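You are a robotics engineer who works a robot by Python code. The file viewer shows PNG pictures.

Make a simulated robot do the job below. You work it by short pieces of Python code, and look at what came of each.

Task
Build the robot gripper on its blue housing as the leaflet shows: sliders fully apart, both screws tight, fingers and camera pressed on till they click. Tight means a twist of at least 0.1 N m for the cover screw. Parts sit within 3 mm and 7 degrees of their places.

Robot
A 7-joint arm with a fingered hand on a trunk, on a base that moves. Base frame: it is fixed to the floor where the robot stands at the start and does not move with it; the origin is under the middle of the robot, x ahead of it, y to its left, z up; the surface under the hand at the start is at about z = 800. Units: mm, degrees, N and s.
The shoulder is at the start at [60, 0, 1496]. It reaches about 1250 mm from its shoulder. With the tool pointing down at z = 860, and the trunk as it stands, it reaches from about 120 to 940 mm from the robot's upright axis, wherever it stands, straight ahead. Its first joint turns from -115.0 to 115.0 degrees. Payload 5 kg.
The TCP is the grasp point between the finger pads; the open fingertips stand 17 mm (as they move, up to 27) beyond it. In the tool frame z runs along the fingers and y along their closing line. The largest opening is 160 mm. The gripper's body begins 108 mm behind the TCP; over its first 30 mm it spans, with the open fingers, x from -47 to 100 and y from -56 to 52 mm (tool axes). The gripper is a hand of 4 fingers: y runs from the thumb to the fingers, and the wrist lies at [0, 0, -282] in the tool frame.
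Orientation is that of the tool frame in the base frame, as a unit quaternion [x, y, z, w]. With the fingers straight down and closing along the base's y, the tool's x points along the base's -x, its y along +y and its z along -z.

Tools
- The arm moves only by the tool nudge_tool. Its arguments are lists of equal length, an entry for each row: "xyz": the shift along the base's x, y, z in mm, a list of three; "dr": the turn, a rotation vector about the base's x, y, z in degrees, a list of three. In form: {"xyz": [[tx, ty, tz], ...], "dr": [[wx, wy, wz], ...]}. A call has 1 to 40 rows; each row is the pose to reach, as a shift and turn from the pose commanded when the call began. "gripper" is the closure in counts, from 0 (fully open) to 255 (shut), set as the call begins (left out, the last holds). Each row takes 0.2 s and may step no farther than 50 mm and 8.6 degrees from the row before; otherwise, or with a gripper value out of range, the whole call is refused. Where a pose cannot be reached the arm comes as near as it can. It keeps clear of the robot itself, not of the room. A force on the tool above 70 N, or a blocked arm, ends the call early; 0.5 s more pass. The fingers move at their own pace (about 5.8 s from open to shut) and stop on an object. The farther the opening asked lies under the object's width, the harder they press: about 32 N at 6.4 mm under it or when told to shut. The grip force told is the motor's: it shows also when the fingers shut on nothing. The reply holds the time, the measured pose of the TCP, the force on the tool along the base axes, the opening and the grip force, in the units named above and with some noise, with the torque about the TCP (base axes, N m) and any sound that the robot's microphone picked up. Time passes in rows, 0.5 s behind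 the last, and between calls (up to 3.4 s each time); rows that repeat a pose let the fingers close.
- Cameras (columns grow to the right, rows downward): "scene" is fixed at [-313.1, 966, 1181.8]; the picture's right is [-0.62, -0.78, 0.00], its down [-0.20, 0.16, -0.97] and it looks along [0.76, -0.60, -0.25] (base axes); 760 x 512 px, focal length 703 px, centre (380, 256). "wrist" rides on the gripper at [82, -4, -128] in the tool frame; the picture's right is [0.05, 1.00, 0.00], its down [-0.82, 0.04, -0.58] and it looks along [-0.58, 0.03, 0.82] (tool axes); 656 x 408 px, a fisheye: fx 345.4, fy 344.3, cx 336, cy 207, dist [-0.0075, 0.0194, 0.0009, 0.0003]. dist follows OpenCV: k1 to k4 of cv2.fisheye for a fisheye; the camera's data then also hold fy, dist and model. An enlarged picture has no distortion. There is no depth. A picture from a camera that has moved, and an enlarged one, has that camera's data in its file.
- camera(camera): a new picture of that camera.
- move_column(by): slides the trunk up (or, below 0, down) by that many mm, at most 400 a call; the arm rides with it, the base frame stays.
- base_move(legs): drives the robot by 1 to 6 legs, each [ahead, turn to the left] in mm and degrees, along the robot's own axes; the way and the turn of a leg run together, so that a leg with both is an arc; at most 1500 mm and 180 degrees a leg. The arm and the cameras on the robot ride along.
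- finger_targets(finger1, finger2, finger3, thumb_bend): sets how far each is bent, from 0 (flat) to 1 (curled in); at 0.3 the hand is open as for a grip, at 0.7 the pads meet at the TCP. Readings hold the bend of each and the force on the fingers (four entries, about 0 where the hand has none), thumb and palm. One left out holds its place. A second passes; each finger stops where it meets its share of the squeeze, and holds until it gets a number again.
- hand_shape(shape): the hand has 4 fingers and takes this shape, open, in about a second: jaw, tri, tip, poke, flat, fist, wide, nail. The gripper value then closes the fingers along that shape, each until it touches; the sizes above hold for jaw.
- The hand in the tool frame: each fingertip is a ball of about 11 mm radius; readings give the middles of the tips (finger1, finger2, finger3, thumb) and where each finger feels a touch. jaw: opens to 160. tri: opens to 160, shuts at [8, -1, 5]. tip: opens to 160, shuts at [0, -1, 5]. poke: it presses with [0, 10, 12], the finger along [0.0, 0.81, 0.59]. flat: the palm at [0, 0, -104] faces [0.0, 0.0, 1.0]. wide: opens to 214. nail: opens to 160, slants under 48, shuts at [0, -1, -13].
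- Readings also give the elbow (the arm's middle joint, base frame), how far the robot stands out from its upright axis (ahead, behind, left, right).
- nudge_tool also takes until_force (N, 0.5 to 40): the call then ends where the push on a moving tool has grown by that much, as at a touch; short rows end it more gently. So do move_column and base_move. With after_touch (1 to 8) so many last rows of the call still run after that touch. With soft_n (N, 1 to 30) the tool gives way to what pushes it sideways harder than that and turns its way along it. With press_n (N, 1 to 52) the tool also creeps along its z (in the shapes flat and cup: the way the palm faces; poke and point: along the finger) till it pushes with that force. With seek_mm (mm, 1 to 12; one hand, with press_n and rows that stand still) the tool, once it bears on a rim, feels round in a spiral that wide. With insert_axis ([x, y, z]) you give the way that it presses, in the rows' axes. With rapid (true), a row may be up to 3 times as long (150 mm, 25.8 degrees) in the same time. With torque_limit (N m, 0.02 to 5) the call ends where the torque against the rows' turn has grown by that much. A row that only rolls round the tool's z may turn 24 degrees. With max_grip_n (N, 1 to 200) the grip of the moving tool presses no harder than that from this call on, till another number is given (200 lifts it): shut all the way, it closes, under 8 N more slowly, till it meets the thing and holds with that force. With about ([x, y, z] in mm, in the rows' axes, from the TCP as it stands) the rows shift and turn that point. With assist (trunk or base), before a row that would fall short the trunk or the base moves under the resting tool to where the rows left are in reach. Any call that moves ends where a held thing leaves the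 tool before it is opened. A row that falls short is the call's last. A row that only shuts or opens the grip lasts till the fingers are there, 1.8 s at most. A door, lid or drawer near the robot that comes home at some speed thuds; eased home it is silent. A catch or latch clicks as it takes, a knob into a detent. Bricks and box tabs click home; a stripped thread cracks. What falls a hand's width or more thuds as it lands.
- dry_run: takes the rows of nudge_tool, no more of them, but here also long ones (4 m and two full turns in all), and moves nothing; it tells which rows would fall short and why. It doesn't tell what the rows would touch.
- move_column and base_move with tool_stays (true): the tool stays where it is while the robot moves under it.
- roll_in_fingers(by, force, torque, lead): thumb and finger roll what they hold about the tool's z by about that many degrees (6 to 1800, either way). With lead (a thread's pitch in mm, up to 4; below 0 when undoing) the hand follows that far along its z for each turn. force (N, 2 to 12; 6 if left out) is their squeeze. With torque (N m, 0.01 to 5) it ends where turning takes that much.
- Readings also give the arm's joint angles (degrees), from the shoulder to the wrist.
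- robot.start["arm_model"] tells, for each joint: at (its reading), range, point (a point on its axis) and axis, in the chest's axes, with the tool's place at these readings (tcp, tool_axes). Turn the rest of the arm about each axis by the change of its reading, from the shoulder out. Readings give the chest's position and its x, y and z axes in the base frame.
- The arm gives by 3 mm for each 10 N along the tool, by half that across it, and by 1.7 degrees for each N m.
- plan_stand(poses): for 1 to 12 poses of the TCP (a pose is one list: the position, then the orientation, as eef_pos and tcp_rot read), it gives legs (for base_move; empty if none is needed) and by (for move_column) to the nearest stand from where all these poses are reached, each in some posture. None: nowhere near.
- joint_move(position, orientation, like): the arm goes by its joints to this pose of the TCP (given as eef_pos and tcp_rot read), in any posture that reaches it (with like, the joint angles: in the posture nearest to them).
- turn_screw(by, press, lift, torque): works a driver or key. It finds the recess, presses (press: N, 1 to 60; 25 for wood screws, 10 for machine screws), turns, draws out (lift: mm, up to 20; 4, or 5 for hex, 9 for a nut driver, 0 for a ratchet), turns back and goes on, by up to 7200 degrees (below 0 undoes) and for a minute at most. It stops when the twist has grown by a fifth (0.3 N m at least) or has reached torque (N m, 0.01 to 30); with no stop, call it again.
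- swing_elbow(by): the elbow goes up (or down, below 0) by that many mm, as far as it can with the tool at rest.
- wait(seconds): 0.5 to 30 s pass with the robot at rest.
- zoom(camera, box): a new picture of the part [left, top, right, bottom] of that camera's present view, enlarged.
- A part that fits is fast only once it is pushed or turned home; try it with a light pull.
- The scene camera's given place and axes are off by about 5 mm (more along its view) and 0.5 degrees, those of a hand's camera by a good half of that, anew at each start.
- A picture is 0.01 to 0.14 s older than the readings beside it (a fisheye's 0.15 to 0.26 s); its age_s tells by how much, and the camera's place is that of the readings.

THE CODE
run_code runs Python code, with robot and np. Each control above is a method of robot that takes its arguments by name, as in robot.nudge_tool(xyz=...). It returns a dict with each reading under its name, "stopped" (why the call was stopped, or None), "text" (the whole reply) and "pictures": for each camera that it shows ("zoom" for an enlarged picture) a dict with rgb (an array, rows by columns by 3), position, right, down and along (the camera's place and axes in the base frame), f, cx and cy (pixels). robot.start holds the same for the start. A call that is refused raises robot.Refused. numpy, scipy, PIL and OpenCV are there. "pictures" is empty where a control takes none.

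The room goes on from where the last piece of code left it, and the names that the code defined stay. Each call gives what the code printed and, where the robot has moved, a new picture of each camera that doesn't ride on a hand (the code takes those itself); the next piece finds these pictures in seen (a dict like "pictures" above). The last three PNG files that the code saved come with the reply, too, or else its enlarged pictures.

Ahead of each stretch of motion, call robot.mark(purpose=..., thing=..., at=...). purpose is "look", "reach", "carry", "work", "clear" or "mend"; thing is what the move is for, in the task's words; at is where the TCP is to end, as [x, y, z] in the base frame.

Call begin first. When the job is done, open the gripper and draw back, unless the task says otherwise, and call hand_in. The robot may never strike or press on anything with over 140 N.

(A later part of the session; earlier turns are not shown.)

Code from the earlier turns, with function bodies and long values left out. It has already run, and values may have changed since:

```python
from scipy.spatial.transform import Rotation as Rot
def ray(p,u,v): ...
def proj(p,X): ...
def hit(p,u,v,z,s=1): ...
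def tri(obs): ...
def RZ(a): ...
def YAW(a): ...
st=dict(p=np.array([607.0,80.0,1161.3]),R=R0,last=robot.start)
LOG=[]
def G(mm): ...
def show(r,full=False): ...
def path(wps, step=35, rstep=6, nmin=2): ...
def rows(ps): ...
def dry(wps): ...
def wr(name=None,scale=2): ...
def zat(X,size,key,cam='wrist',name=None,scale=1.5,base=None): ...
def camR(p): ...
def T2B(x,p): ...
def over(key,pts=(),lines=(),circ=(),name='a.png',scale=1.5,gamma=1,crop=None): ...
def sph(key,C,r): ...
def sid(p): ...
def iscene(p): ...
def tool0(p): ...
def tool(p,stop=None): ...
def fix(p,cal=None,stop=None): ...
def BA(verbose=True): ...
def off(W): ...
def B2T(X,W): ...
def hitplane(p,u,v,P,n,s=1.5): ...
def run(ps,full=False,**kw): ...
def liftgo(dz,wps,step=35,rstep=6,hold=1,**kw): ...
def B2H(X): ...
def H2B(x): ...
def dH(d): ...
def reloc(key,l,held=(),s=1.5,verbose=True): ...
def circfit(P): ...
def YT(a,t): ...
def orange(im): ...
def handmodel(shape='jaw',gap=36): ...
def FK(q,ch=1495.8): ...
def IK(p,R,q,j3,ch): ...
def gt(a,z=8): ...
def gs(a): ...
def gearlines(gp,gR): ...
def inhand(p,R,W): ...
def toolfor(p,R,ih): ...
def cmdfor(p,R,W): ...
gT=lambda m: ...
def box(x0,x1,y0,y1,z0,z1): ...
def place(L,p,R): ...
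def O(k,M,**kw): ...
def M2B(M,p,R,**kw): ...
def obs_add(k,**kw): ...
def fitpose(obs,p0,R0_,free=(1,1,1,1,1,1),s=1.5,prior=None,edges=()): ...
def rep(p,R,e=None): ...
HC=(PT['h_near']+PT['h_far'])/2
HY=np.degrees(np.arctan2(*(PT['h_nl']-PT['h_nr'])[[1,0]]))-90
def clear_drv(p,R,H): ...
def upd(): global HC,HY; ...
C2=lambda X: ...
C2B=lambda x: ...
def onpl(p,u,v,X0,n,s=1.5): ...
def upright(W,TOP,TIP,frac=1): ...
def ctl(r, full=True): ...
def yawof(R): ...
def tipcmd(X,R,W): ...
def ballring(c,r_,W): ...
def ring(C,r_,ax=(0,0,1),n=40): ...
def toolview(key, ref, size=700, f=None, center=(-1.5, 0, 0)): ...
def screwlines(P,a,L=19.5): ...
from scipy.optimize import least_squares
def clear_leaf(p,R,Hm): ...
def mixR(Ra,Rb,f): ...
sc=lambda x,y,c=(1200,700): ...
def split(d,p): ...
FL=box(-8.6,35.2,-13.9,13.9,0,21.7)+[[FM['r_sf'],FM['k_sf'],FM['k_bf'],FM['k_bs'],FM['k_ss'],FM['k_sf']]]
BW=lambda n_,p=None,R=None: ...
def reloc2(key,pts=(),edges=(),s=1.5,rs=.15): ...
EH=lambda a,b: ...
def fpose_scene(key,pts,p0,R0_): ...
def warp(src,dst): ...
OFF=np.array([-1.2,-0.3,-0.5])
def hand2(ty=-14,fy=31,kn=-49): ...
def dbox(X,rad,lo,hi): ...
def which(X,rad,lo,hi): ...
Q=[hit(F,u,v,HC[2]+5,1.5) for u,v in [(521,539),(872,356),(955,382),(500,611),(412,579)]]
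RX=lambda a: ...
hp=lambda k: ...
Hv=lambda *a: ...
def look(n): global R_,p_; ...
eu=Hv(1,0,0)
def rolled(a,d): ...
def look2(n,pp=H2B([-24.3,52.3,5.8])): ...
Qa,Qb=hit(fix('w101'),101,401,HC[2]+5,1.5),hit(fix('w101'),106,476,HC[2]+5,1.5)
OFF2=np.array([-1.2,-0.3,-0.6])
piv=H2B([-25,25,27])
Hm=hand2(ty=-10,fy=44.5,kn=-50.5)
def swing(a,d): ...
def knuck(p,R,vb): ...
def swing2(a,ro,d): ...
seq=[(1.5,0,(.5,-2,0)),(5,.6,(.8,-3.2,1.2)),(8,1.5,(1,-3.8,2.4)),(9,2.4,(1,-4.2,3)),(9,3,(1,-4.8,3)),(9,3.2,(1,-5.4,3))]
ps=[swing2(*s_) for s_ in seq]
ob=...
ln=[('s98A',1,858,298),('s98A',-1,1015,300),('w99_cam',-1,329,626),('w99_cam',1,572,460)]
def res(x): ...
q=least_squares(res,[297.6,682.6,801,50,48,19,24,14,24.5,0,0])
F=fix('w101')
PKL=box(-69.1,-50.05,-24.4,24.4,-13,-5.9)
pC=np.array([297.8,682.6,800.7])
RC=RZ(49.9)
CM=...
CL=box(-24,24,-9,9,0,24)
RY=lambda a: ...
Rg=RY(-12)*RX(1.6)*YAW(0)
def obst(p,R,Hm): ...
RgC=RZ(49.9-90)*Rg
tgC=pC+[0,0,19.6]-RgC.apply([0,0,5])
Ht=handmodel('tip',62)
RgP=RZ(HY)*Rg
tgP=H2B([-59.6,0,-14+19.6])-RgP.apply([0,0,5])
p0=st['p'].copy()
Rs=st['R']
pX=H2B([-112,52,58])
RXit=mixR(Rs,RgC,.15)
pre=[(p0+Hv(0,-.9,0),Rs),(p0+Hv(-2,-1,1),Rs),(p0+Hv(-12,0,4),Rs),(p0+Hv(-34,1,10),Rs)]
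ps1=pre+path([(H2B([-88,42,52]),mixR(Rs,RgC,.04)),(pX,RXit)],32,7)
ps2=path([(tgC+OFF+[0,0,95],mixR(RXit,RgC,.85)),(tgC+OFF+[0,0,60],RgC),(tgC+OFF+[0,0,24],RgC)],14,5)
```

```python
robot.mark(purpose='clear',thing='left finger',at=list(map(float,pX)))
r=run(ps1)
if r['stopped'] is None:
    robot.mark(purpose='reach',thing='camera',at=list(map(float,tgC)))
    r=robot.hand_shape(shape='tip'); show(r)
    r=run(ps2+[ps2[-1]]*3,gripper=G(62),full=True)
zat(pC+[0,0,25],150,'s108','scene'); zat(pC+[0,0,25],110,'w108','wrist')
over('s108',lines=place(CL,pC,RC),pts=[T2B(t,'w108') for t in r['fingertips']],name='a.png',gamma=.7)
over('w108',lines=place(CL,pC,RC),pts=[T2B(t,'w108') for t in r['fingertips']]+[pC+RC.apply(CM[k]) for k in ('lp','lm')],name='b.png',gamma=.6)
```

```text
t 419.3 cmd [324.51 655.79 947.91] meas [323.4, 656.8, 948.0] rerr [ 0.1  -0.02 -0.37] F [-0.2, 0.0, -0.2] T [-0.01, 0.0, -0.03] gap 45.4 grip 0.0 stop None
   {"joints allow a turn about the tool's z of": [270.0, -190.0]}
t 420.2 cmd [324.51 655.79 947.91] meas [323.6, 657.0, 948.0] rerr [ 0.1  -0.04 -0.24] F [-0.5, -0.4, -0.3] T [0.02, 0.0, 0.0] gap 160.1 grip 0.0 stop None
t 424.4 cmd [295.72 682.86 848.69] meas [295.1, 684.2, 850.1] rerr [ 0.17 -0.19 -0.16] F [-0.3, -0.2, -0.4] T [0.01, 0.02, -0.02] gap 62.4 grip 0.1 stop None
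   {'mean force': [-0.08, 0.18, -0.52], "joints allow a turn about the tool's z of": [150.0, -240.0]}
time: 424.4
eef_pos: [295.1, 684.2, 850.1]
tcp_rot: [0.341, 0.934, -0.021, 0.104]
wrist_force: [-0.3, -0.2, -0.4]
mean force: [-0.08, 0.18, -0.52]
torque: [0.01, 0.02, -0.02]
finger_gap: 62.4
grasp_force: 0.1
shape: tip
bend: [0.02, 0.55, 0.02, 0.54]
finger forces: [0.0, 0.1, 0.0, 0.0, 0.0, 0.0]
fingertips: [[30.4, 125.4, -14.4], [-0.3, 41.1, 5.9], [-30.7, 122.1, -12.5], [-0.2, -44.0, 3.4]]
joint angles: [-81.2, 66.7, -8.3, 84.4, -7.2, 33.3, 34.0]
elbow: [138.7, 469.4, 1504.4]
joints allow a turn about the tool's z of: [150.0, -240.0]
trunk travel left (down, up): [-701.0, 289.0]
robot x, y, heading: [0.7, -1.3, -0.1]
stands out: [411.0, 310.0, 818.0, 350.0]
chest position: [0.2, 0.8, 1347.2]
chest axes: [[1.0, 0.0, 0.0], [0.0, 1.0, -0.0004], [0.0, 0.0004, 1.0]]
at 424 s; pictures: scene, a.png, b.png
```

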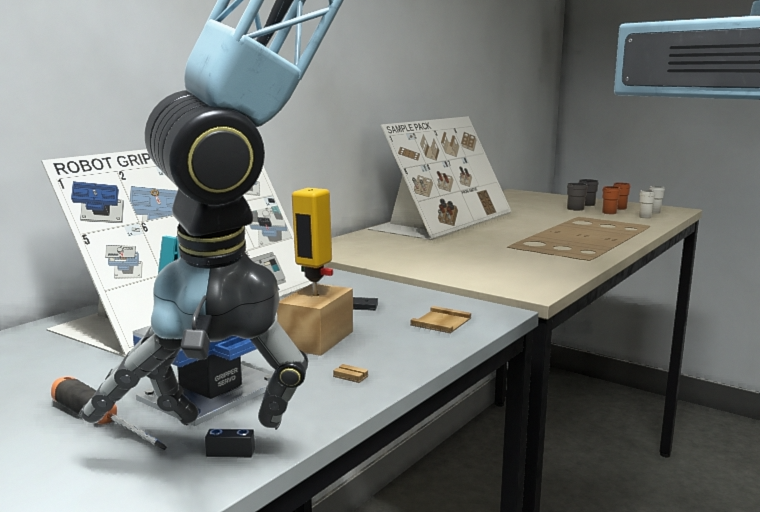

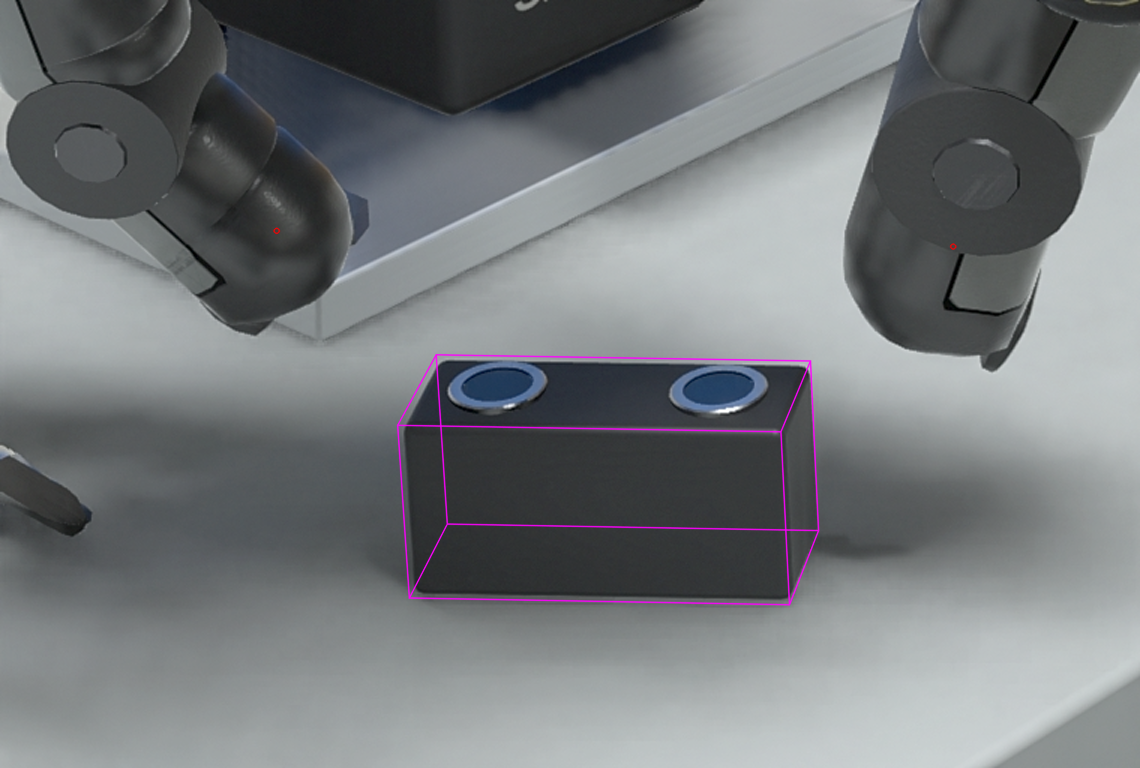

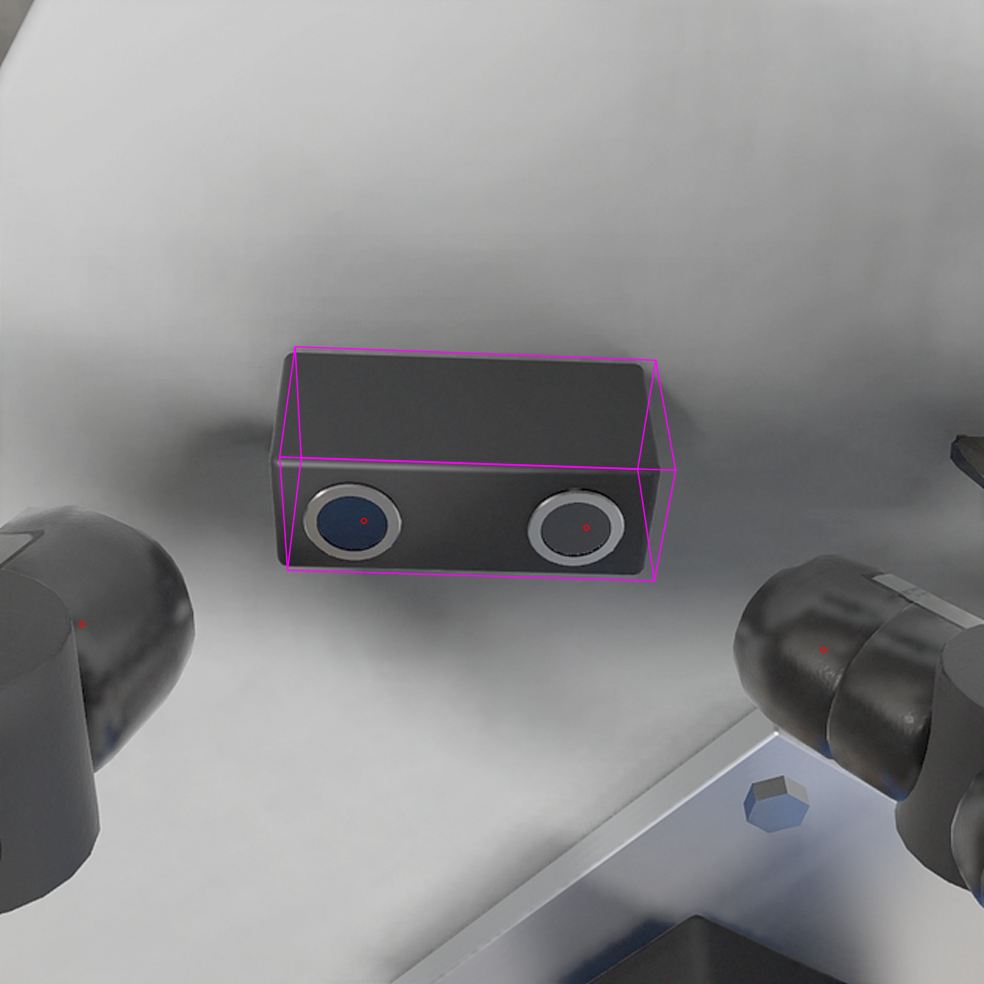

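```python
reloc('w108',[(pC+RC.apply(CM['lm']),352,522),(pC+RC.apply(CM['lp']),576,528)],held=[('s108',(0,42,6),265,226),('s108',(0,-44,4),947,252)])
tgC=pC+[0,0,19.2]-RgC.apply([0,0,5])
pc,Rc=cmdfor(tgC,RgC,'w108'); print(pc-st['p'],np.degrees((Rc*st['R'].inv()).magnitude()))
p0=st['p'].copy()
r=run([(p0+(pc-p0)*f,Rc) for f in (.3,.62,.87,1)],gripper=G(55))
if r['stopped'] is None and abs(r['wrist_force'][2])<2:
    r=run([(pc,Rc)]*3,gripper=G(43),full=True)
def lookC(n,p,R,sz=110):
    zat(p+[0,0,15],sz,'s%d'%n,'scene'); zat(p+[0,0,12],90,'w%d'%n,'wrist')
    L=place(CL,p,R)+place(PKL,HC,RZ(HY)); P=[p+R.apply(CM[k]) for k in ('lp','lm')]
    over('s%d'%n,lines=L,pts=P,name='a.png',gamma=.7); over('w%d'%n,lines=L,pts=P,name='b.png',gamma=.7)
lookC(109,pC,RC)
```

```text
reloc [ 0.55  0.77  0.24  0.22 -0.12 -0.09] res [0.48 0.32 0.62 0.23] tool [296.31 683.81 851.12] cmd-tool [-0.59 -0.94 -2.44]
[  0.61  -0.64 -26.34] 0.6961764634599447
t 425.6 cmd [296.32 682.22 822.35] meas [295.0, 683.9, 822.7] rerr [ 0.18 -0.37 -0.57] F [-0.6, -0.6, 0.3] T [0.0, 0.0, -0.03] gap 55.3 grip 0.0 stop None
   {"joints allow a turn about the tool's z of": [160.0, -240.0]}
t 427.1 cmd [296.32 682.22 822.35] meas [294.9, 683.9, 822.8] rerr [ 0.18 -0.37 -0.57] F [0.9, 0.6, 0.3] T [0.01, 0.03, -0.03] gap 44.3 grip 6.4 stop None
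   {'mean force': [0.17, -0.01, 0.17], 'touch': [None, [-0.2, 23.0, 5.9], None, [0.1, -24.8, 3.5]], "joints allow a turn about the tool's z of": [160.0, -240.0]}
time: 427.1
eef_pos: [294.9, 683.9, 822.8]
tcp_rot: [0.341, 0.934, -0.025, 0.103]
wrist_force: [0.9, 0.6, 0.3]
mean force: [0.17, -0.01, 0.17]
torque: [0.01, 0.03, -0.03]
finger_gap: 44.3
grasp_force: 6.4
shape: tip
bend: [0.19, 0.59, 0.18, 0.59]
finger forces: [0.0, 7.4, 0.0, 0.0, 7.5, 0.1]
fingertips: [[29.8, 103.7, 0.1], [0.5, 32.0, 5.6], [-29.6, 105.1, -0.3], [0.2, -33.8, 4.2]]
touch: [-, [-0.2, 23.0, 5.9], -, [0.1, -24.8, 3.5]]
joint angles: [-80.8, 69.4, -8.0, 82.6, -7.1, 32.8, 34.0]
elbow: [140.2, 479.3, 1480.0]
joints allow a turn about the tool's z of: [160.0, -240.0]
trunk travel left (down, up): [-701.0, 289.0]
robot x, y, heading: [0.7, -1.3, -0.1]
stands out: [403.0, 310.0, 798.0, 350.0]
chest position: [0.2, 0.8, 1347.2]
chest axes: [[1.0, 0.0, 0.0], [0.0, 1.0, -0.0005], [0.0, 0.0005, 1.0]]
at 427 s; pictures: scene, a.png, b.png
```

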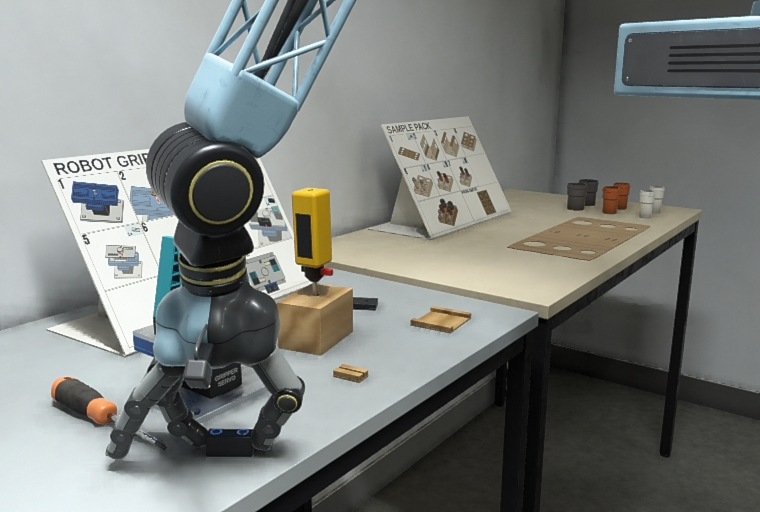

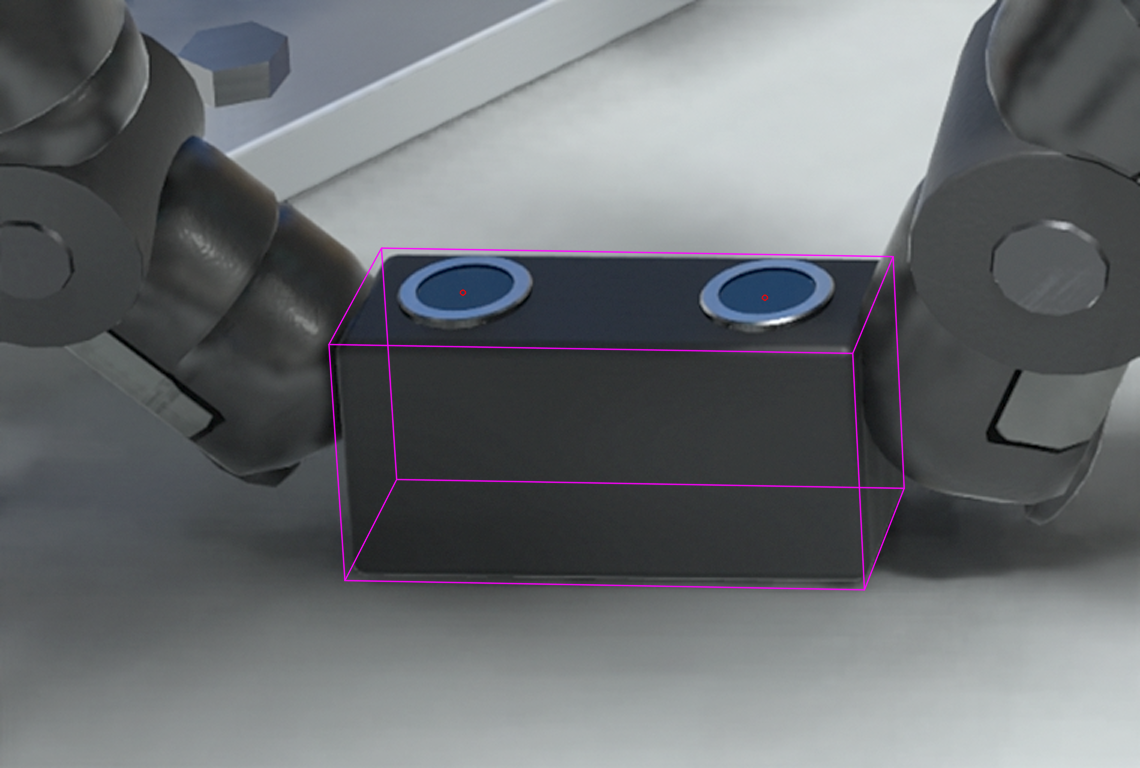

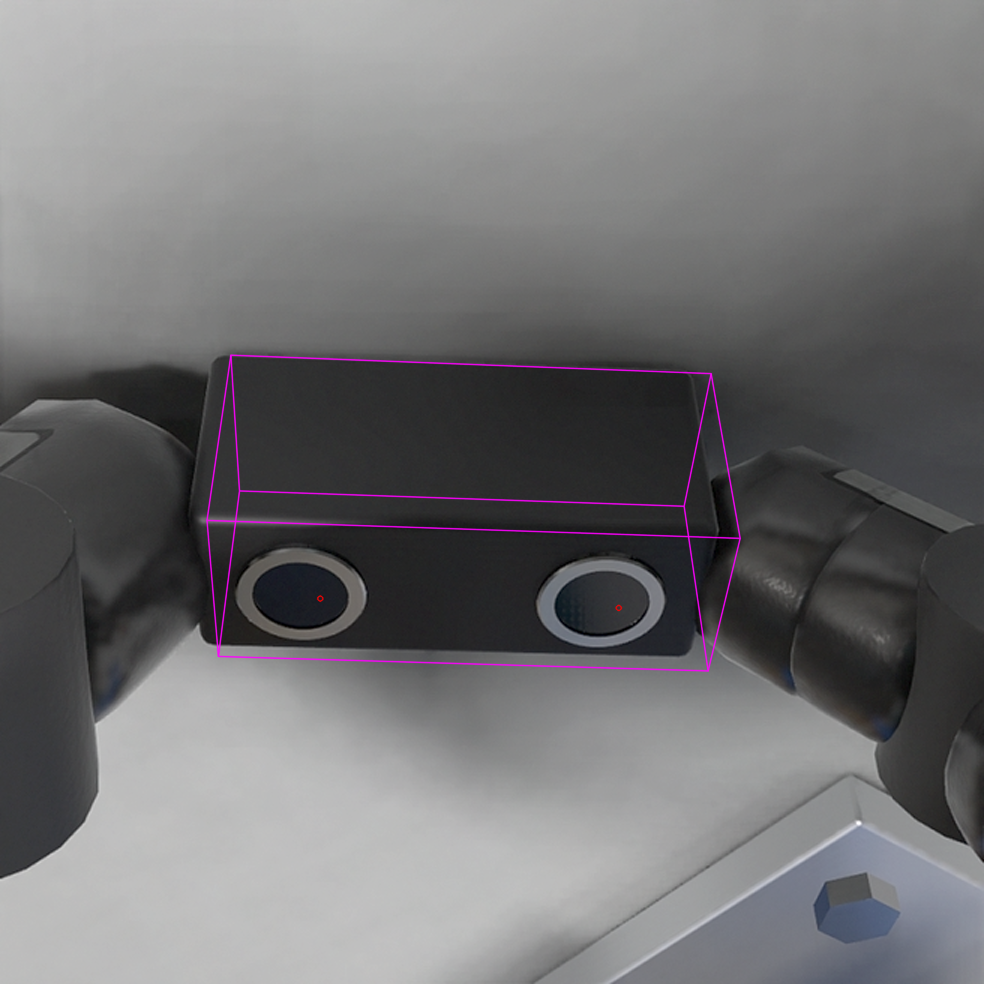

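```python
for p,R,r_ in LOG:
    if r_.get('shape') in('tip',): print(r_['time'],r_['finger_gap'],r_['grasp_force'],r_['bend'],r_['fingertips'][0],r_['fingertips'][2])
for t in r['fingertips']: print(T2B(t,'w109'))
zat(T2B([-20,90,0],'w109'),130,'w109f','wrist',name='a.png')
```

```text
420.2 160.1 0.0 [0.08, 0.3, 0.07, 0.31] [29.5, 118.0, -9.1] [-29.7, 119.2, -9.3]
424.4 62.4 0.1 [0.02, 0.55, 0.02, 0.54] [30.4, 125.4, -14.4] [-30.7, 122.1, -12.5]
425.6 55.3 0.0 [0.02, 0.56, 0.01, 0.56] [30.4, 125.4, -14.4] [-30.1, 125.0, -14.9]
427.1 44.3 6.4 [0.19, 0.59, 0.18, 0.59] [29.8, 103.7, 0.1] [-29.6, 105.1, -0.3]
[339.42 780.36 819.78]
[316.12 706.29 818.8 ]
[384.52 743.89 832.67]
[273.79 655.89 818.63]
at 427 s; pictures: a.png
```

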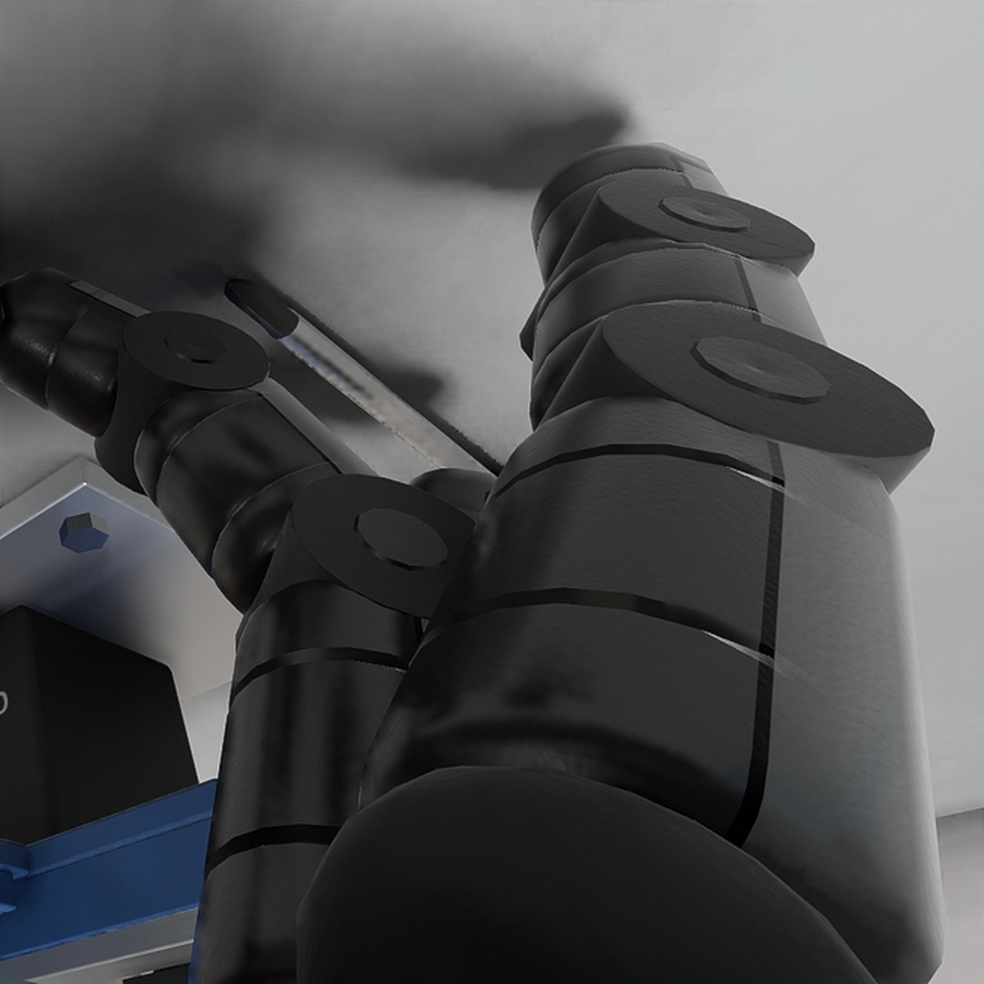

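```python
for p,R,r_ in LOG:
    if r_.get('shape') not in('tip','jaw','fingers'): print(r_['time'],r_['shape'],r_['finger_gap'],r_['grasp_force'],r_['bend'],r_['fingertips'][0],r_['fingertips'][2])
```

```text
0.9 nail 160.3 0.0 [0.03, 0.3, 0.03, 0.25] [29.3, 121.9, -14.0] [-30.6, 122.5, -13.0]
4.5 nail 36.8 0.0 [0.02, 0.66, 0.02, 0.51] [29.8, 125.1, -14.9] [-29.8, 125.3, -14.9]
6.5 nail 36.8 0.0 [0.02, 0.66, 0.02, 0.51] [29.8, 125.1, -14.9] [-29.8, 125.3, -14.9]
8.4 nail 25.3 0.1 [0.01, 0.69, 0.01, 0.54] [29.8, 125.1, -14.9] [-29.8, 125.3, -14.9]
10.9 nail 13.3 6.0 [0.22, 0.72, 0.22, 0.56] [29.4, 101.2, 2.1] [-30.2, 100.9, 2.1]
19.5 nail 27.6 0.1 [0.01, 0.68, 0.02, 0.53] [30.2, 124.9, -15.4] [-30.3, 123.6, -14.0]
24.9 nail 36.8 0.1 [0.01, 0.65, 0.02, 0.5] [30.2, 124.9, -15.4] [-29.7, 124.2, -15.6]
26.4 nail 36.8 0.0 [0.01, 0.65, 0.02, 0.5] [30.2, 124.9, -15.4] [-29.7, 124.2, -15.6]
26.9 nail 36.8 0.0 [0.01, 0.65, 0.02, 0.5] [30.2, 124.9, -15.4] [-29.7, 124.2, -15.6]
29.6 nail 36.8 0.0 [0.01, 0.65, 0.02, 0.5] [30.2, 124.9, -15.4] [-29.7, 124.2, -15.6]
248.6 nail 159.9 0.0 [0.08, 0.3, 0.06, 0.31] [29.2, 118.6, -9.5] [-30.5, 120.2, -10.8]
254.2 nail 24.7 0.0 [0.02, 0.7, 0.02, 0.54] [30.1, 125.2, -14.7] [-29.5, 125.1, -15.4]
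256.8 nail 15.5 0.0 [0.02, 0.71, 0.02, 0.57] [29.4, 123.5, -15.3] [-30.2, 123.9, -14.9]
258.4 nail 6.5 4.0 [0.1, 0.73, 0.19, 0.59] [29.5, 114.2, -5.5] [-29.9, 105.4, -1.0]
260.3 nail 2.6 0.5 [0.08, 0.74, 0.08, 0.86] [29.8, 117.7, -9.0] [-30.1, 116.6, -9.4]
260.8 nail 2.8 0.9 [0.07, 0.74, 0.06, 0.86] [29.9, 116.7, -8.7] [-29.9, 119.8, -11.5]
261.9 nail 2.8 0.7 [0.05, 0.74, 0.04, 0.86] [29.7, 118.7, -9.9] [-30.6, 122.0, -13.1]
267.3 nail 2.8 0.3 [0.05, 0.74, 0.05, 0.86] [29.7, 118.7, -9.9] [-30.1, 121.1, -12.5]
268.2 nail 2.8 0.6 [0.05, 0.74, 0.05, 0.86] [29.7, 118.7, -9.9] [-30.1, 121.1, -12.5]
269.7 nail 2.8 0.9 [0.05, 0.74, 0.05, 0.86] [29.7, 118.7, -9.9] [-30.1, 121.1, -12.5]
270.4 nail 2.8 0.9 [0.05, 0.74, 0.05, 0.86] [29.7, 118.7, -9.9] [-30.1, 121.1, -12.5]
273.3 nail 24.0 0.2 [0.03, 0.7, 0.02, 0.54] [29.6, 121.3, -11.9] [-30.6, 124.8, -13.9]
276.8 nail 19.5 0.1 [0.02, 0.71, 0.02, 0.56] [30.4, 125.5, -15.1] [-30.6, 124.8, -13.9]
278.4 nail 15.5 0.0 [0.02, 0.71, 0.0, 0.57] [30.4, 125.5, -15.1] [-30.2, 125.8, -15.5]
279.8 nail 9.5 2.0 [0.09, 0.73, 0.05, 0.59] [30.2, 116.1, -7.3] [-30.1, 119.1, -9.9]
281.3 nail 9.0 1.8 [0.1, 0.73, 0.05, 0.59] [30.6, 115.7, -7.3] [-30.0, 119.6, -10.2]
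286.8 nail 9.0 2.0 [0.1, 0.73, 0.05, 0.59] [30.6, 115.7, -7.3] [-30.0, 119.6, -10.2]
287.9 nail 9.0 2.4 [0.1, 0.73, 0.05, 0.59] [30.6, 115.7, -7.3] [-30.0, 119.6, -10.2]
288.6 nail 9.0 2.0 [0.1, 0.73, 0.05, 0.59] [30.6, 115.7, -7.3] [-30.0, 119.6, -10.2]
290.1 nail 9.0 2.3 [0.1, 0.73, 0.05, 0.59] [30.6, 115.7, -7.3] [-30.0, 119.6, -10.2]
290.6 nail 9.0 1.4 [0.1, 0.73, 0.05, 0.59] [30.6, 115.7, -7.3] [-30.0, 119.6, -10.2]
293.7 nail 22.7 0.1 [0.01, 0.7, 0.02, 0.54] [30.7, 125.4, -15.5] [-29.9, 124.6, -15.8]
at 427 s; pictures: none, as the robot has not moved
```

```python
bolt=hit(fix('w108'),777,733,810.8,1.5)
ptri,e=tri([(fix('w108'),777,733,1.5),(fix('s108'),318,284,1.5)]); print(ptri,e,bolt)
reloc('w109',[(bolt,860,823),(pC+RC.apply(CM['lm']+[-.2,0,.2]),301,594),(pC+RC.apply(CM['lp']+[-.2,0,.2]),601,603)],held=[('s109',(0,35,5.8),255,345)][:0])
obs=O('w109',CM,lm=(301,594),lp=(601,603))+O('s109',CM,lp=(465,289),lm=(767,293))
p_,R_,e=fitpose(obs,pC,RC,free=(1,1,1,0,0,1)); print(p_,R_.as_euler('ZYX',degrees=True),e)
ihC=inhand(p_,R_,'w109'); print(ihC[0],ihC[1].as_euler('ZYX',degrees=True))
def hand3():
    S_=[]
    def link(a,b,r):
        for f in np.linspace(0,1,6): S_.append(np.r_[np.array(a)*(1-f)+np.array(b)*f,r])
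    for x in (-30,30):
        J=[(x,42,-105),(x,78,-58),(x,96,-22),(x,102,2)]
        for a,b in zip(J[:-1],J[1:]): link(a,b,13)
    H_=handmodel('tip',48); keep=~((np.abs(np.abs(H_[:,0])-30)<.01)&(H_[:,3]==14))
    return np.r_[np.array(S_),H_[keep]]
H3=hand3(); RCp=RZ(HY+90)
tH,RH=toolfor(H2B([-59.6,0,-5.9+7]),RCp,ihC); cH,RH=cmdfor(tH,RH,'w109')
p0=st['p'].copy(); Rs=st['R']
wps=[(p0+Hv(0,-8,62),mixR(Rs,RH,.4)),(cH+Hv(-45,42,14),mixR(Rs,RH,.9)),(cH+Hv(-12,9,12),RH),(cH+Hv(-.6,.5,0),RH)]
pre=[(p0+[0,0,z],Rs) for z in (5,15)]
st['p']=pre[-1][0]; ps=path(wps,22,6); st['p']=p0
psC=pre+ps+[ps[-1]]*4
CP=np.array([[x,y,z] for x in np.linspace(-24,24,9) for y in (-9,0,9) for z in (0,12,24)])
for p,R in psC[:-4]:
    Y=p+R.apply(ihC[0]+ihC[1].apply(CP)); print(B2H(p),obst(p,R,H3),dbox(Y,0,(-72,-28,-19),(-42,28,-6)),dbox(Y,0,(-42,-75,-18),(42,75,5)))
print(robot.dry_run(**rows(psC))['text'])
```

```text
[373.53 688.41 810.47] [0.08, 0.08] [373.22 688.61 810.8 ]
reloc [ 1.24  0.88  0.6  -0.02 -0.16 -0.15] res [0.38 0.21 0.19] tool [296.18 683.01 824.2 ] cmd-tool [ 0.14 -0.79 -1.85]
[297.53 682.47 801.22] [49.93  0.    0.  ] [0.05 0.05 0.07 0.04]
[ 3.53 -0.14 22.76] [  89.57   -1.43 -167.74]
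[-132.34   84.86  -62.56] {'hous': 30.4, 'pock': 73.0, 'Lf': 42.3, 'Lb': 67.5, 'Rb': 144.6, 'sd': 5.6, 'tab': 6.1} 82.9 79.5
[-132.34   84.86  -52.56] {'hous': 30.4, 'pock': 75.8, 'Lf': 41.2, 'Lb': 65.0, 'Rb': 144.6, 'sd': 15.5, 'tab': 16.1} 78.2 74.4
[-132.34   83.8   -46.34] {'hous': 33.8, 'pock': 75.4, 'Lf': 44.1, 'Lb': 66.7, 'Rb': 145.1, 'sd': 22.3, 'tab': 22.3} 75.6 72.1
[-132.34   81.68  -33.9 ] {'hous': 41.1, 'pock': 73.0, 'Lf': 51.0, 'Lb': 71.5, 'Rb': 144.6, 'sd': 36.4, 'tab': 34.8} 71.6 69.3
[-132.34   79.57  -21.46] {'hous': 49.3, 'pock': 72.3, 'Lf': 57.8, 'Lb': 77.8, 'Rb': 142.6, 'sd': 49.5, 'tab': 47.2} 69.0 68.8
[-132.34   77.45   -9.02] {'hous': 57.2, 'pock': 68.4, 'Lf': 65.3, 'Lb': 85.0, 'Rb': 139.3, 'sd': 61.5, 'tab': 59.6} 67.3 70.1
[-128.32   71.34    0.83] {'hous': 59.4, 'pock': 59.8, 'Lf': 68.1, 'Lb': 85.8, 'Rb': 129.3, 'sd': 70.3, 'tab': 69.5} 59.8 66.9
[-122.75   63.69    9.68] {'hous': 55.2, 'pock': 51.0, 'Lf': 66.3, 'Lb': 84.3, 'Rb': 116.5, 'sd': 78.5, 'tab': 78.3} 50.3 62.4
[-117.18   56.04   18.53] {'hous': 51.8, 'pock': 44.4, 'Lf': 62.1, 'Lb': 81.4, 'Rb': 104.8, 'sd': 87.4, 'tab': 87.2} 41.1 58.5
[-111.62   48.39   27.38] {'hous': 50.2, 'pock': 40.0, 'Lf': 58.4, 'Lb': 78.5, 'Rb': 94.4, 'sd': 96.8, 'tab': 96.0} 34.1 55.1
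[-106.05   40.74   36.23] {'hous': 50.7, 'pock': 38.4, 'Lf': 55.2, 'Lb': 77.3, 'Rb': 85.7, 'sd': 106.6, 'tab': 104.9} 31.4 52.4
[-90.92  25.61  35.31] {'hous': 38.0, 'pock': 27.7, 'Lf': 41.1, 'Lb': 61.5, 'Rb': 66.7, 'sd': 102.6, 'tab': 104.0} 20.2 38.4
[-75.79  10.48  34.4 ] {'hous': 25.9, 'pock': 22.0, 'Lf': 27.5, 'Lb': 44.0, 'Rb': 50.4, 'sd': 96.4, 'tab': 103.1} 17.2 24.3
[-66.24   2.67  27.07] {'hous': 14.1, 'pock': 14.5, 'Lf': 18.2, 'Lb': 32.4, 'Rb': 38.0, 'sd': 86.5, 'tab': 95.7} 9.8 13.7
[-61.65  -0.76  22.23] {'hous': 7.6, 'pock': 8.9, 'Lf': 14.0, 'Lb': 27.1, 'Rb': 31.5, 'sd': 80.7, 'tab': 90.9} 5.0 9.1
every row is in reach
fingertips at the last pose, as now bent (base frame): [[329.0, 712.0, 909.0], [378.0, 650.0, 908.0], [386.0, 728.0, 922.0], [395.0, 586.0, 909.0]]
at 427 s; pictures: scene
```

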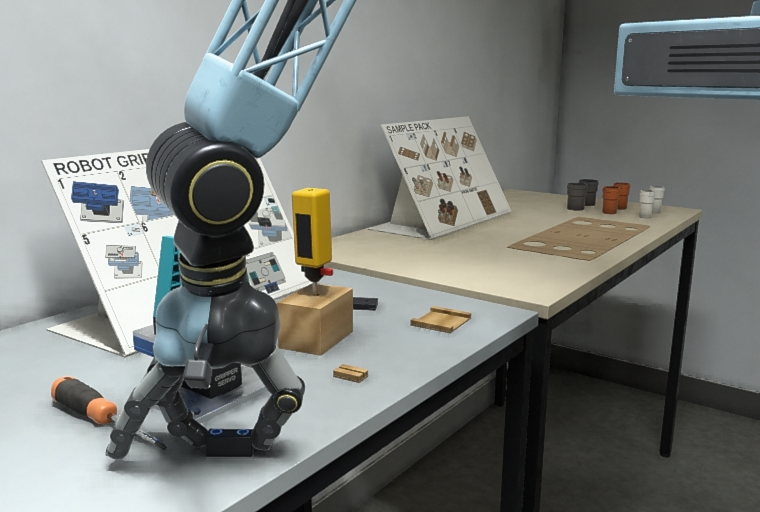

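```python
robot.mark(purpose='carry',thing='camera',at=list(map(float,tH-[0,0,15])))
r=run(psC,full=True)
zat(H2B([-59,0,8]),100,'s110','scene'); zat(H2B([-59,0,8]),90,'w110','wrist')
t1,R1=tool('w110'); p_=t1+R1.apply(ihC[0]); R_=R1*ihC[1]; rep(p_,R_)
def ovC(n,p,R):
    L=place(CL,p,R)+place(PKL,HC,RZ(HY)); P=[p+R.apply(CM[k]) for k in ('lp','lm')]
    over('s%d'%n,lines=L,pts=P,name='a.png',gamma=.7); over('w%d'%n,lines=L,pts=P+Q+[Qa,Qb],name='b.png',gamma=.7)
ovC(110,p_,R_)
```

```text
t 431.4 cmd [386.87 617.96 912.14] meas [385.5, 619.2, 914.3] rerr [ 0.3   0.14 -0.49] F [0.5, -0.1, -0.1] T [0.05, 0.0, -0.01] gap 44.3 grip 6.3 stop None
   {'mean force': [0.23, 0.29, -0.51], 'touch': [None, [0.9, 24.3, 6.5], None, [0.0, -23.5, 4.3]], "joints allow a turn about the tool's z of": [260.0, -190.0]}
time: 431.4
eef_pos: [385.5, 619.2, 914.3]
tcp_rot: [-0.131, 0.986, 0.025, 0.101]
wrist_force: [0.5, -0.1, -0.1]
mean force: [0.23, 0.29, -0.51]
torque: [0.05, 0.0, -0.01]
finger_gap: 44.3
grasp_force: 6.3
shape: tip
bend: [0.22, 0.59, 0.22, 0.59]
finger forces: [0.0, 5.4, 0.0, 0.1, 5.4, 0.0]
fingertips: [[29.4, 101.1, 2.3], [0.5, 32.0, 5.6], [-30.3, 100.5, 2.4], [0.4, -34.8, 3.8]]
touch: [-, [0.9, 24.3, 6.5], -, [0.0, -23.5, 4.3]]
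joint angles: [-65.1, 55.2, 0.6, 101.6, -31.7, 17.0, -9.8]
elbow: [241.7, 391.6, 1595.0]
joints allow a turn about the tool's z of: [260.0, -190.0]
trunk travel left (down, up): [-701.0, 289.0]
robot x, y, heading: [0.7, -1.3, -0.1]
stands out: [414.0, 310.0, 740.0, 350.0]
chest position: [0.3, 0.7, 1347.2]
chest axes: [[1.0, 0.0, -0.0001], [0.0, 1.0, -0.0004], [0.0001, 0.0004, 1.0]]
[-59.36   1.01   1.31] [90.28  0.17  0.28]
at 431 s; pictures: scene, a.png, b.png
```

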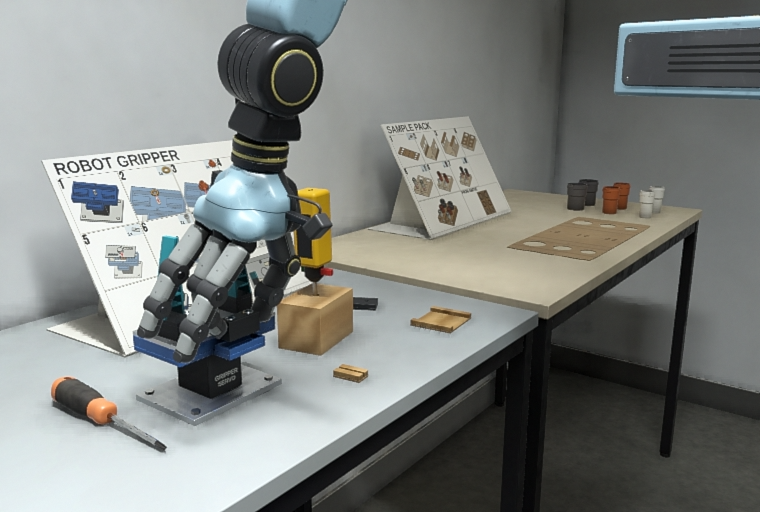

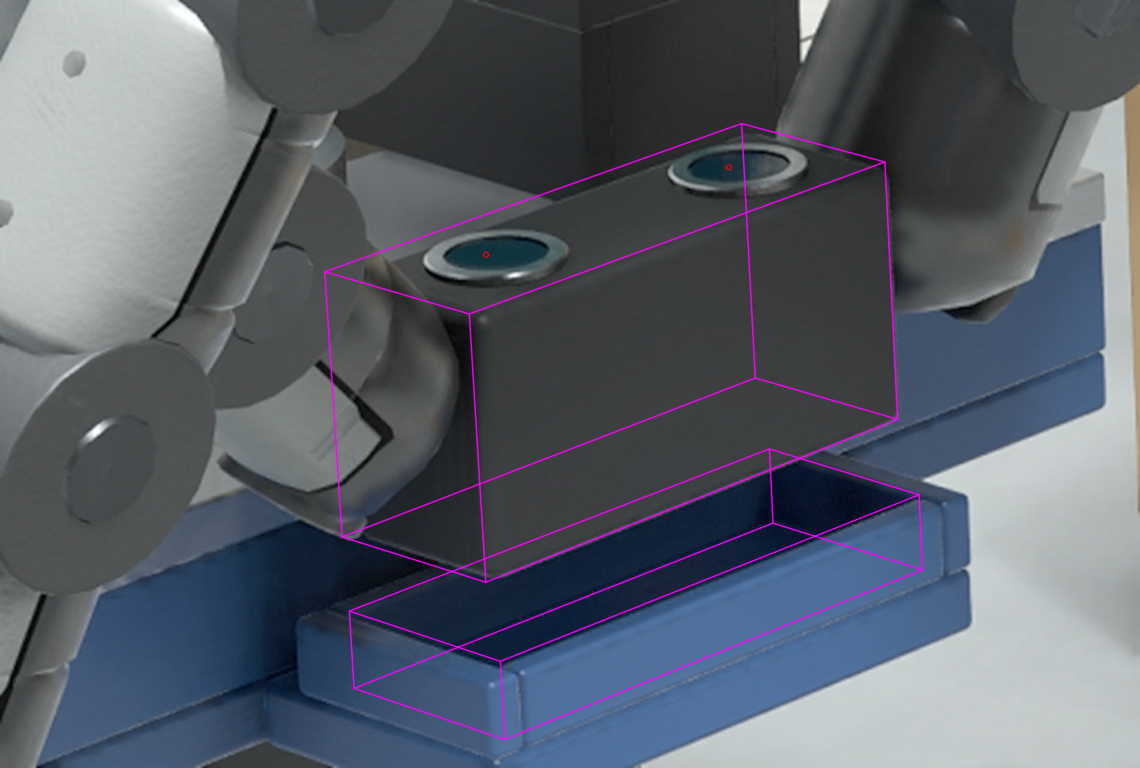

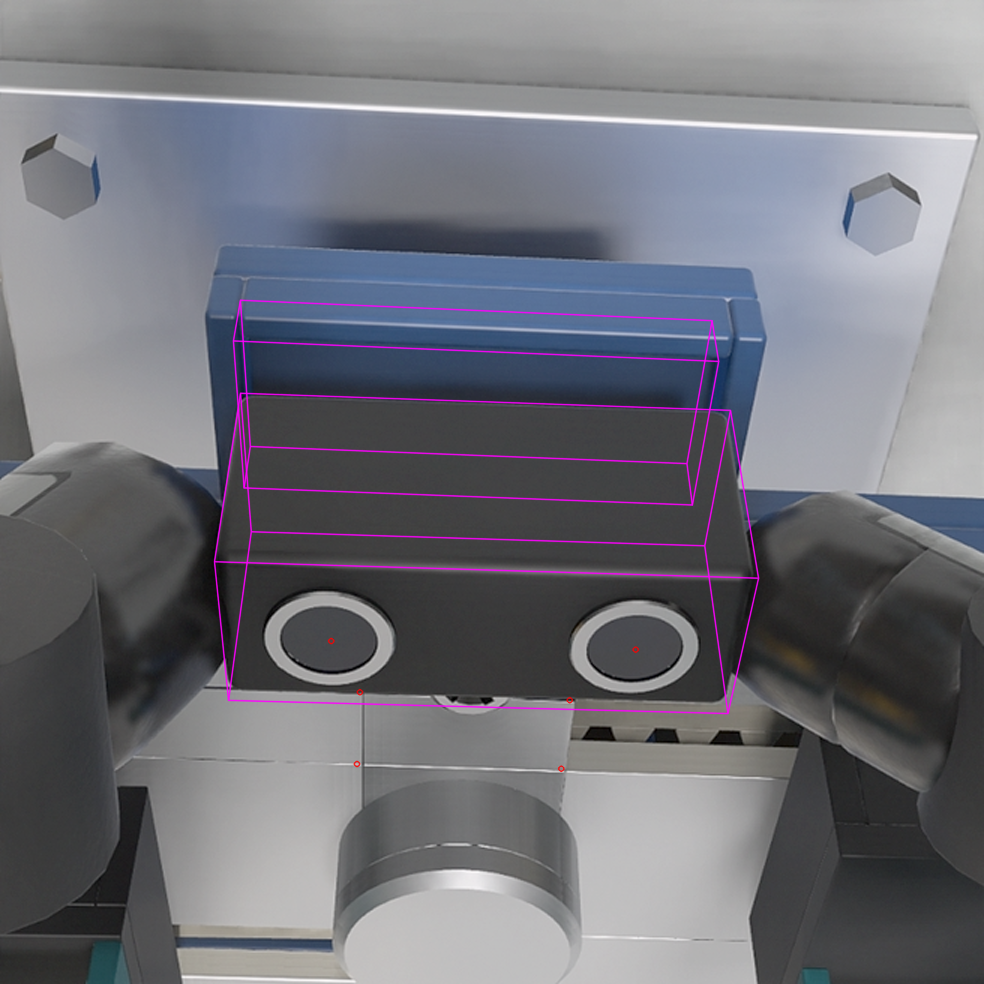

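```python
obs=O('w110',CM,lm=(329,639),lp=(634,647))
pq,Rq,e=fitpose(obs,p_,R_,free=(1,1,0,0,0,1)); ihC=inhand(pq,Rq,'w110')
hpC=lambda k: ihC[0]+ihC[1].apply(CM[k])
reloc('w110',[(Qb,363,763),(Q[1],567,769),(Qa,363,692),(Q[2],575,701)],held=[('s110',hpC('lp'),496,254),('s110',hpC('lm'),738,167)])
t1,R1=tool('w110'); p_=t1+R1.apply(ihC[0]); R_=R1*ihC[1]; rep(p_,R_)
F=fix('w110')
for n,(u,v) in dict(L=(206,322),R=(767,345),seamL=(239,318),seamR=(732,339),inL=(243,337),inR=(722,356)).items(): print(n,B2H(hit(F,u,v,HC[2]-6.4,1.5)))
for n,(a,b) in dict(seamR=((732,339),(522,676)),seamL=((239,318),(944,503)),lowR=((730,298),(523,747)),lowL=((246,279),(945,575))).items():
    X,e=tri([(F,*a,1.5),(fix('s110'),*b,1.5)]); print(n,B2H(X),e)
for n,(a,b) in dict(topp=((750,573),(484,319)),botp=((725,415),(497,577))).items():
    X,e=tri([(F,*a,1.5),(fix('s110'),*b,1.5)]); print(n,B2H(X),e)
ovC(110,p_,R_)
```

```text
reloc [ 0.19 -0.56 -0.08  0.   -0.04  0.  ] res [0.18 0.09 0.25 0.06 0.04 0.09] tool [387.69 619.   914.14] cmd-tool [-0.82 -1.04 -1.99]
[-59.6    0.22   1.24] [90.45  0.18  0.25] 
L [-70.86 -27.63  -6.4 ]
R [-70.98  28.45  -6.4 ]
seamL [-71.5  -24.34  -6.4 ]
seamR [-71.52  24.82  -6.4 ]
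inL [-69.26 -24.07  -6.4 ]
inR [-69.42  24.13  -6.4 ]
seamR [-71.79  24.68  -6.35] [0.22, 0.22]
seamL [-72.03 -24.36  -5.91] [0.18, 0.18]
lowR [-72.19  25.14 -12.65] [0.02, 0.02]
lowL [-71.93 -24.29 -12.74] [0.1, 0.1]
topp [-68.47  23.69  24.55] [0.12, 0.12]
botp [-68.26  23.75   1.45] [0.21, 0.21]
at 431 s; pictures: a.png, b.png
```

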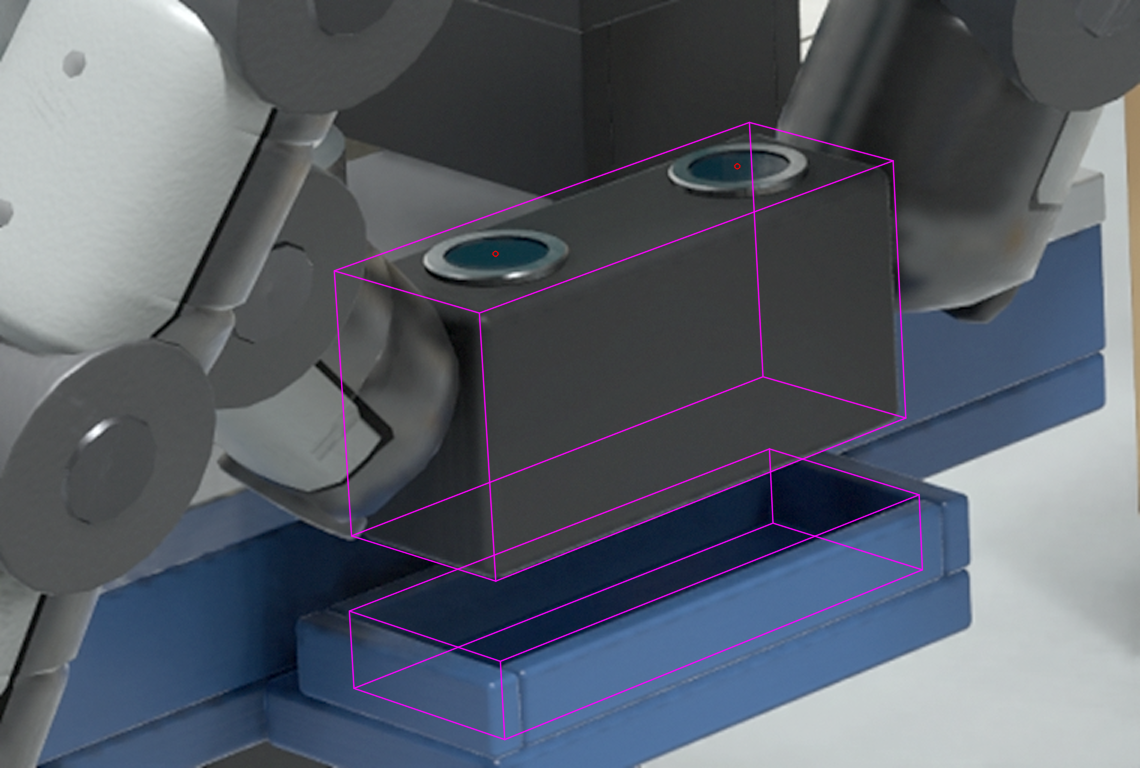

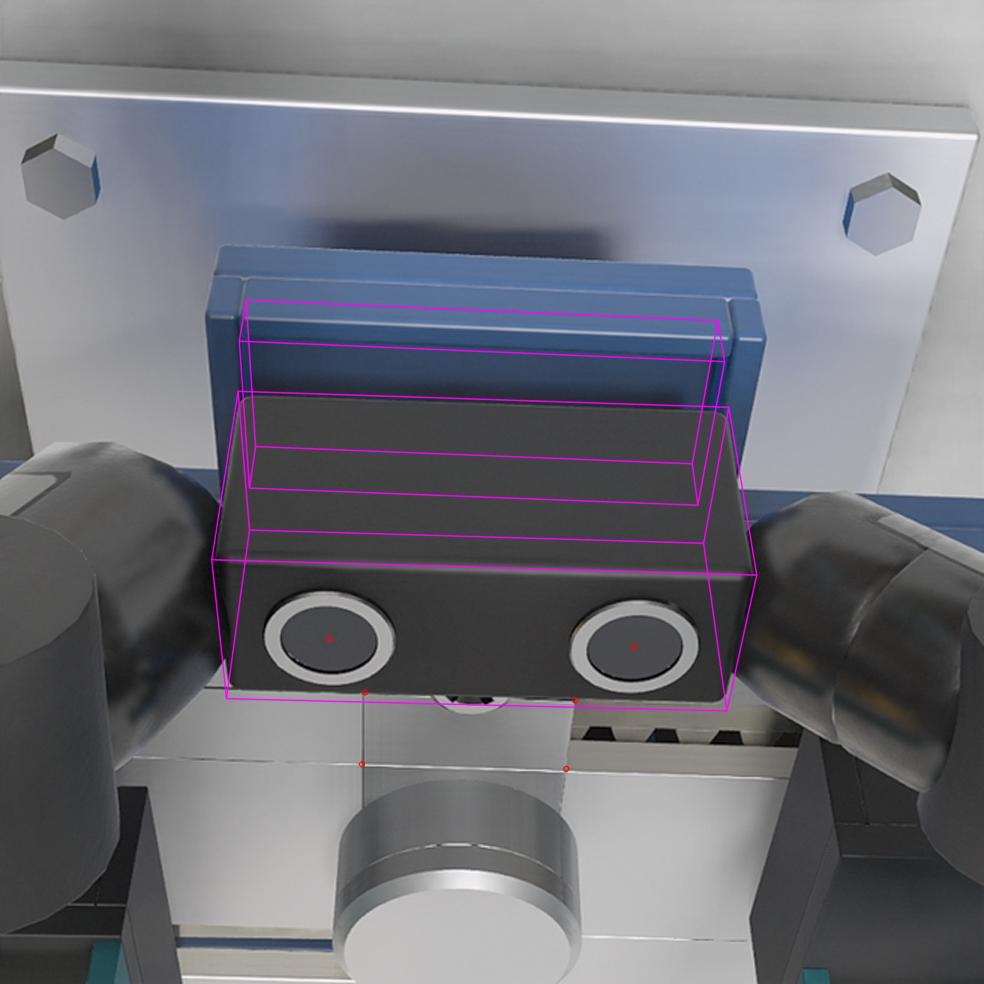

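```python
p0=st['p'].copy(); Rs=RZ(-.4)*st['R']
ps=[(p0+Hv(-.1,0,-z),Rs) for z in (1.8,4,5.8,7,8,9.2,10.6,12,13.2,14,14,14,14)]
r=run(ps,until_force=3,full=True)
zat(H2B([-59,0,0]),100,'s111','scene'); zat(H2B([-59,0,0]),90,'w111','wrist')
t1,R1=tool('w111'); p_=t1+R1.apply(ihC[0]); R_=R1*ihC[1]; rep(p_,R_); ovC(111,p_,R_)
```

```text
t 434.2 cmd [383.9 619.5 900.9] meas [383.9, 619.5, 900.9] rerr [ 0.3   0.14 -0.09] F [0.7, -1.1, 1.3] T [0.01, -0.04, 0.01] gap 44.1 grip 3.7 stop stopped in row 12: the force on the tool changed by as much as was asked; the commanded pose now lies on the row's line, as far along as the tool got
   {'mean force': [0.67, -0.61, 2.87], 'touch': [None, [-0.3, 23.7, 5.7], None, [0.1, -23.7, 4.6]], "joints allow a turn about the tool's z of": [260.0, -190.0], 'stopped in row 12': "the force on the tool changed by as much as was asked; the commanded pose now lies on the row's line, as far along as the tool got"}
time: 434.2
eef_pos: [383.9, 619.5, 900.9]
tcp_rot: [-0.131, 0.986, 0.025, 0.101]
wrist_force: [0.7, -1.1, 1.3]
mean force: [0.67, -0.61, 2.87]
torque: [0.01, -0.04, 0.01]
finger_gap: 44.1
grasp_force: 3.7
shape: tip
bend: [0.19, 0.59, 0.19, 0.59]
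finger forces: [0.1, 3.8, 0.0, 0.0, 4.6, 0.1]
fingertips: [[30.3, 105.2, -1.9], [0.5, 32.0, 5.6], [-30.2, 104.9, -1.3], [0.4, -34.8, 3.8]]
touch: [-, [-0.3, 23.7, 5.7], -, [0.1, -23.7, 4.6]]
joint angles: [-65.6, 56.5, 0.1, 101.1, -31.7, 16.2, -9.4]
elbow: [239.2, 401.5, 1587.2]
joints allow a turn about the tool's z of: [260.0, -190.0]
trunk travel left (down, up): [-701.0, 289.0]
robot x, y, heading: [0.7, -1.3, -0.1]
stands out: [413.0, 310.0, 744.0, 350.0]
chest position: [0.3, 0.6, 1347.2]
chest axes: [[1.0, 0.0, 0.0], [0.0, 1.0, -0.0003], [0.0, 0.0003, 1.0]]
stopped in row 12: the force on the tool changed by as much as was asked; the commanded pose now lies on the row's line, as far along as the tool got
[-60.98   0.8  -12.29] [90.47  0.22  0.28]
at 434 s; pictures: scene, a.png, b.png
```

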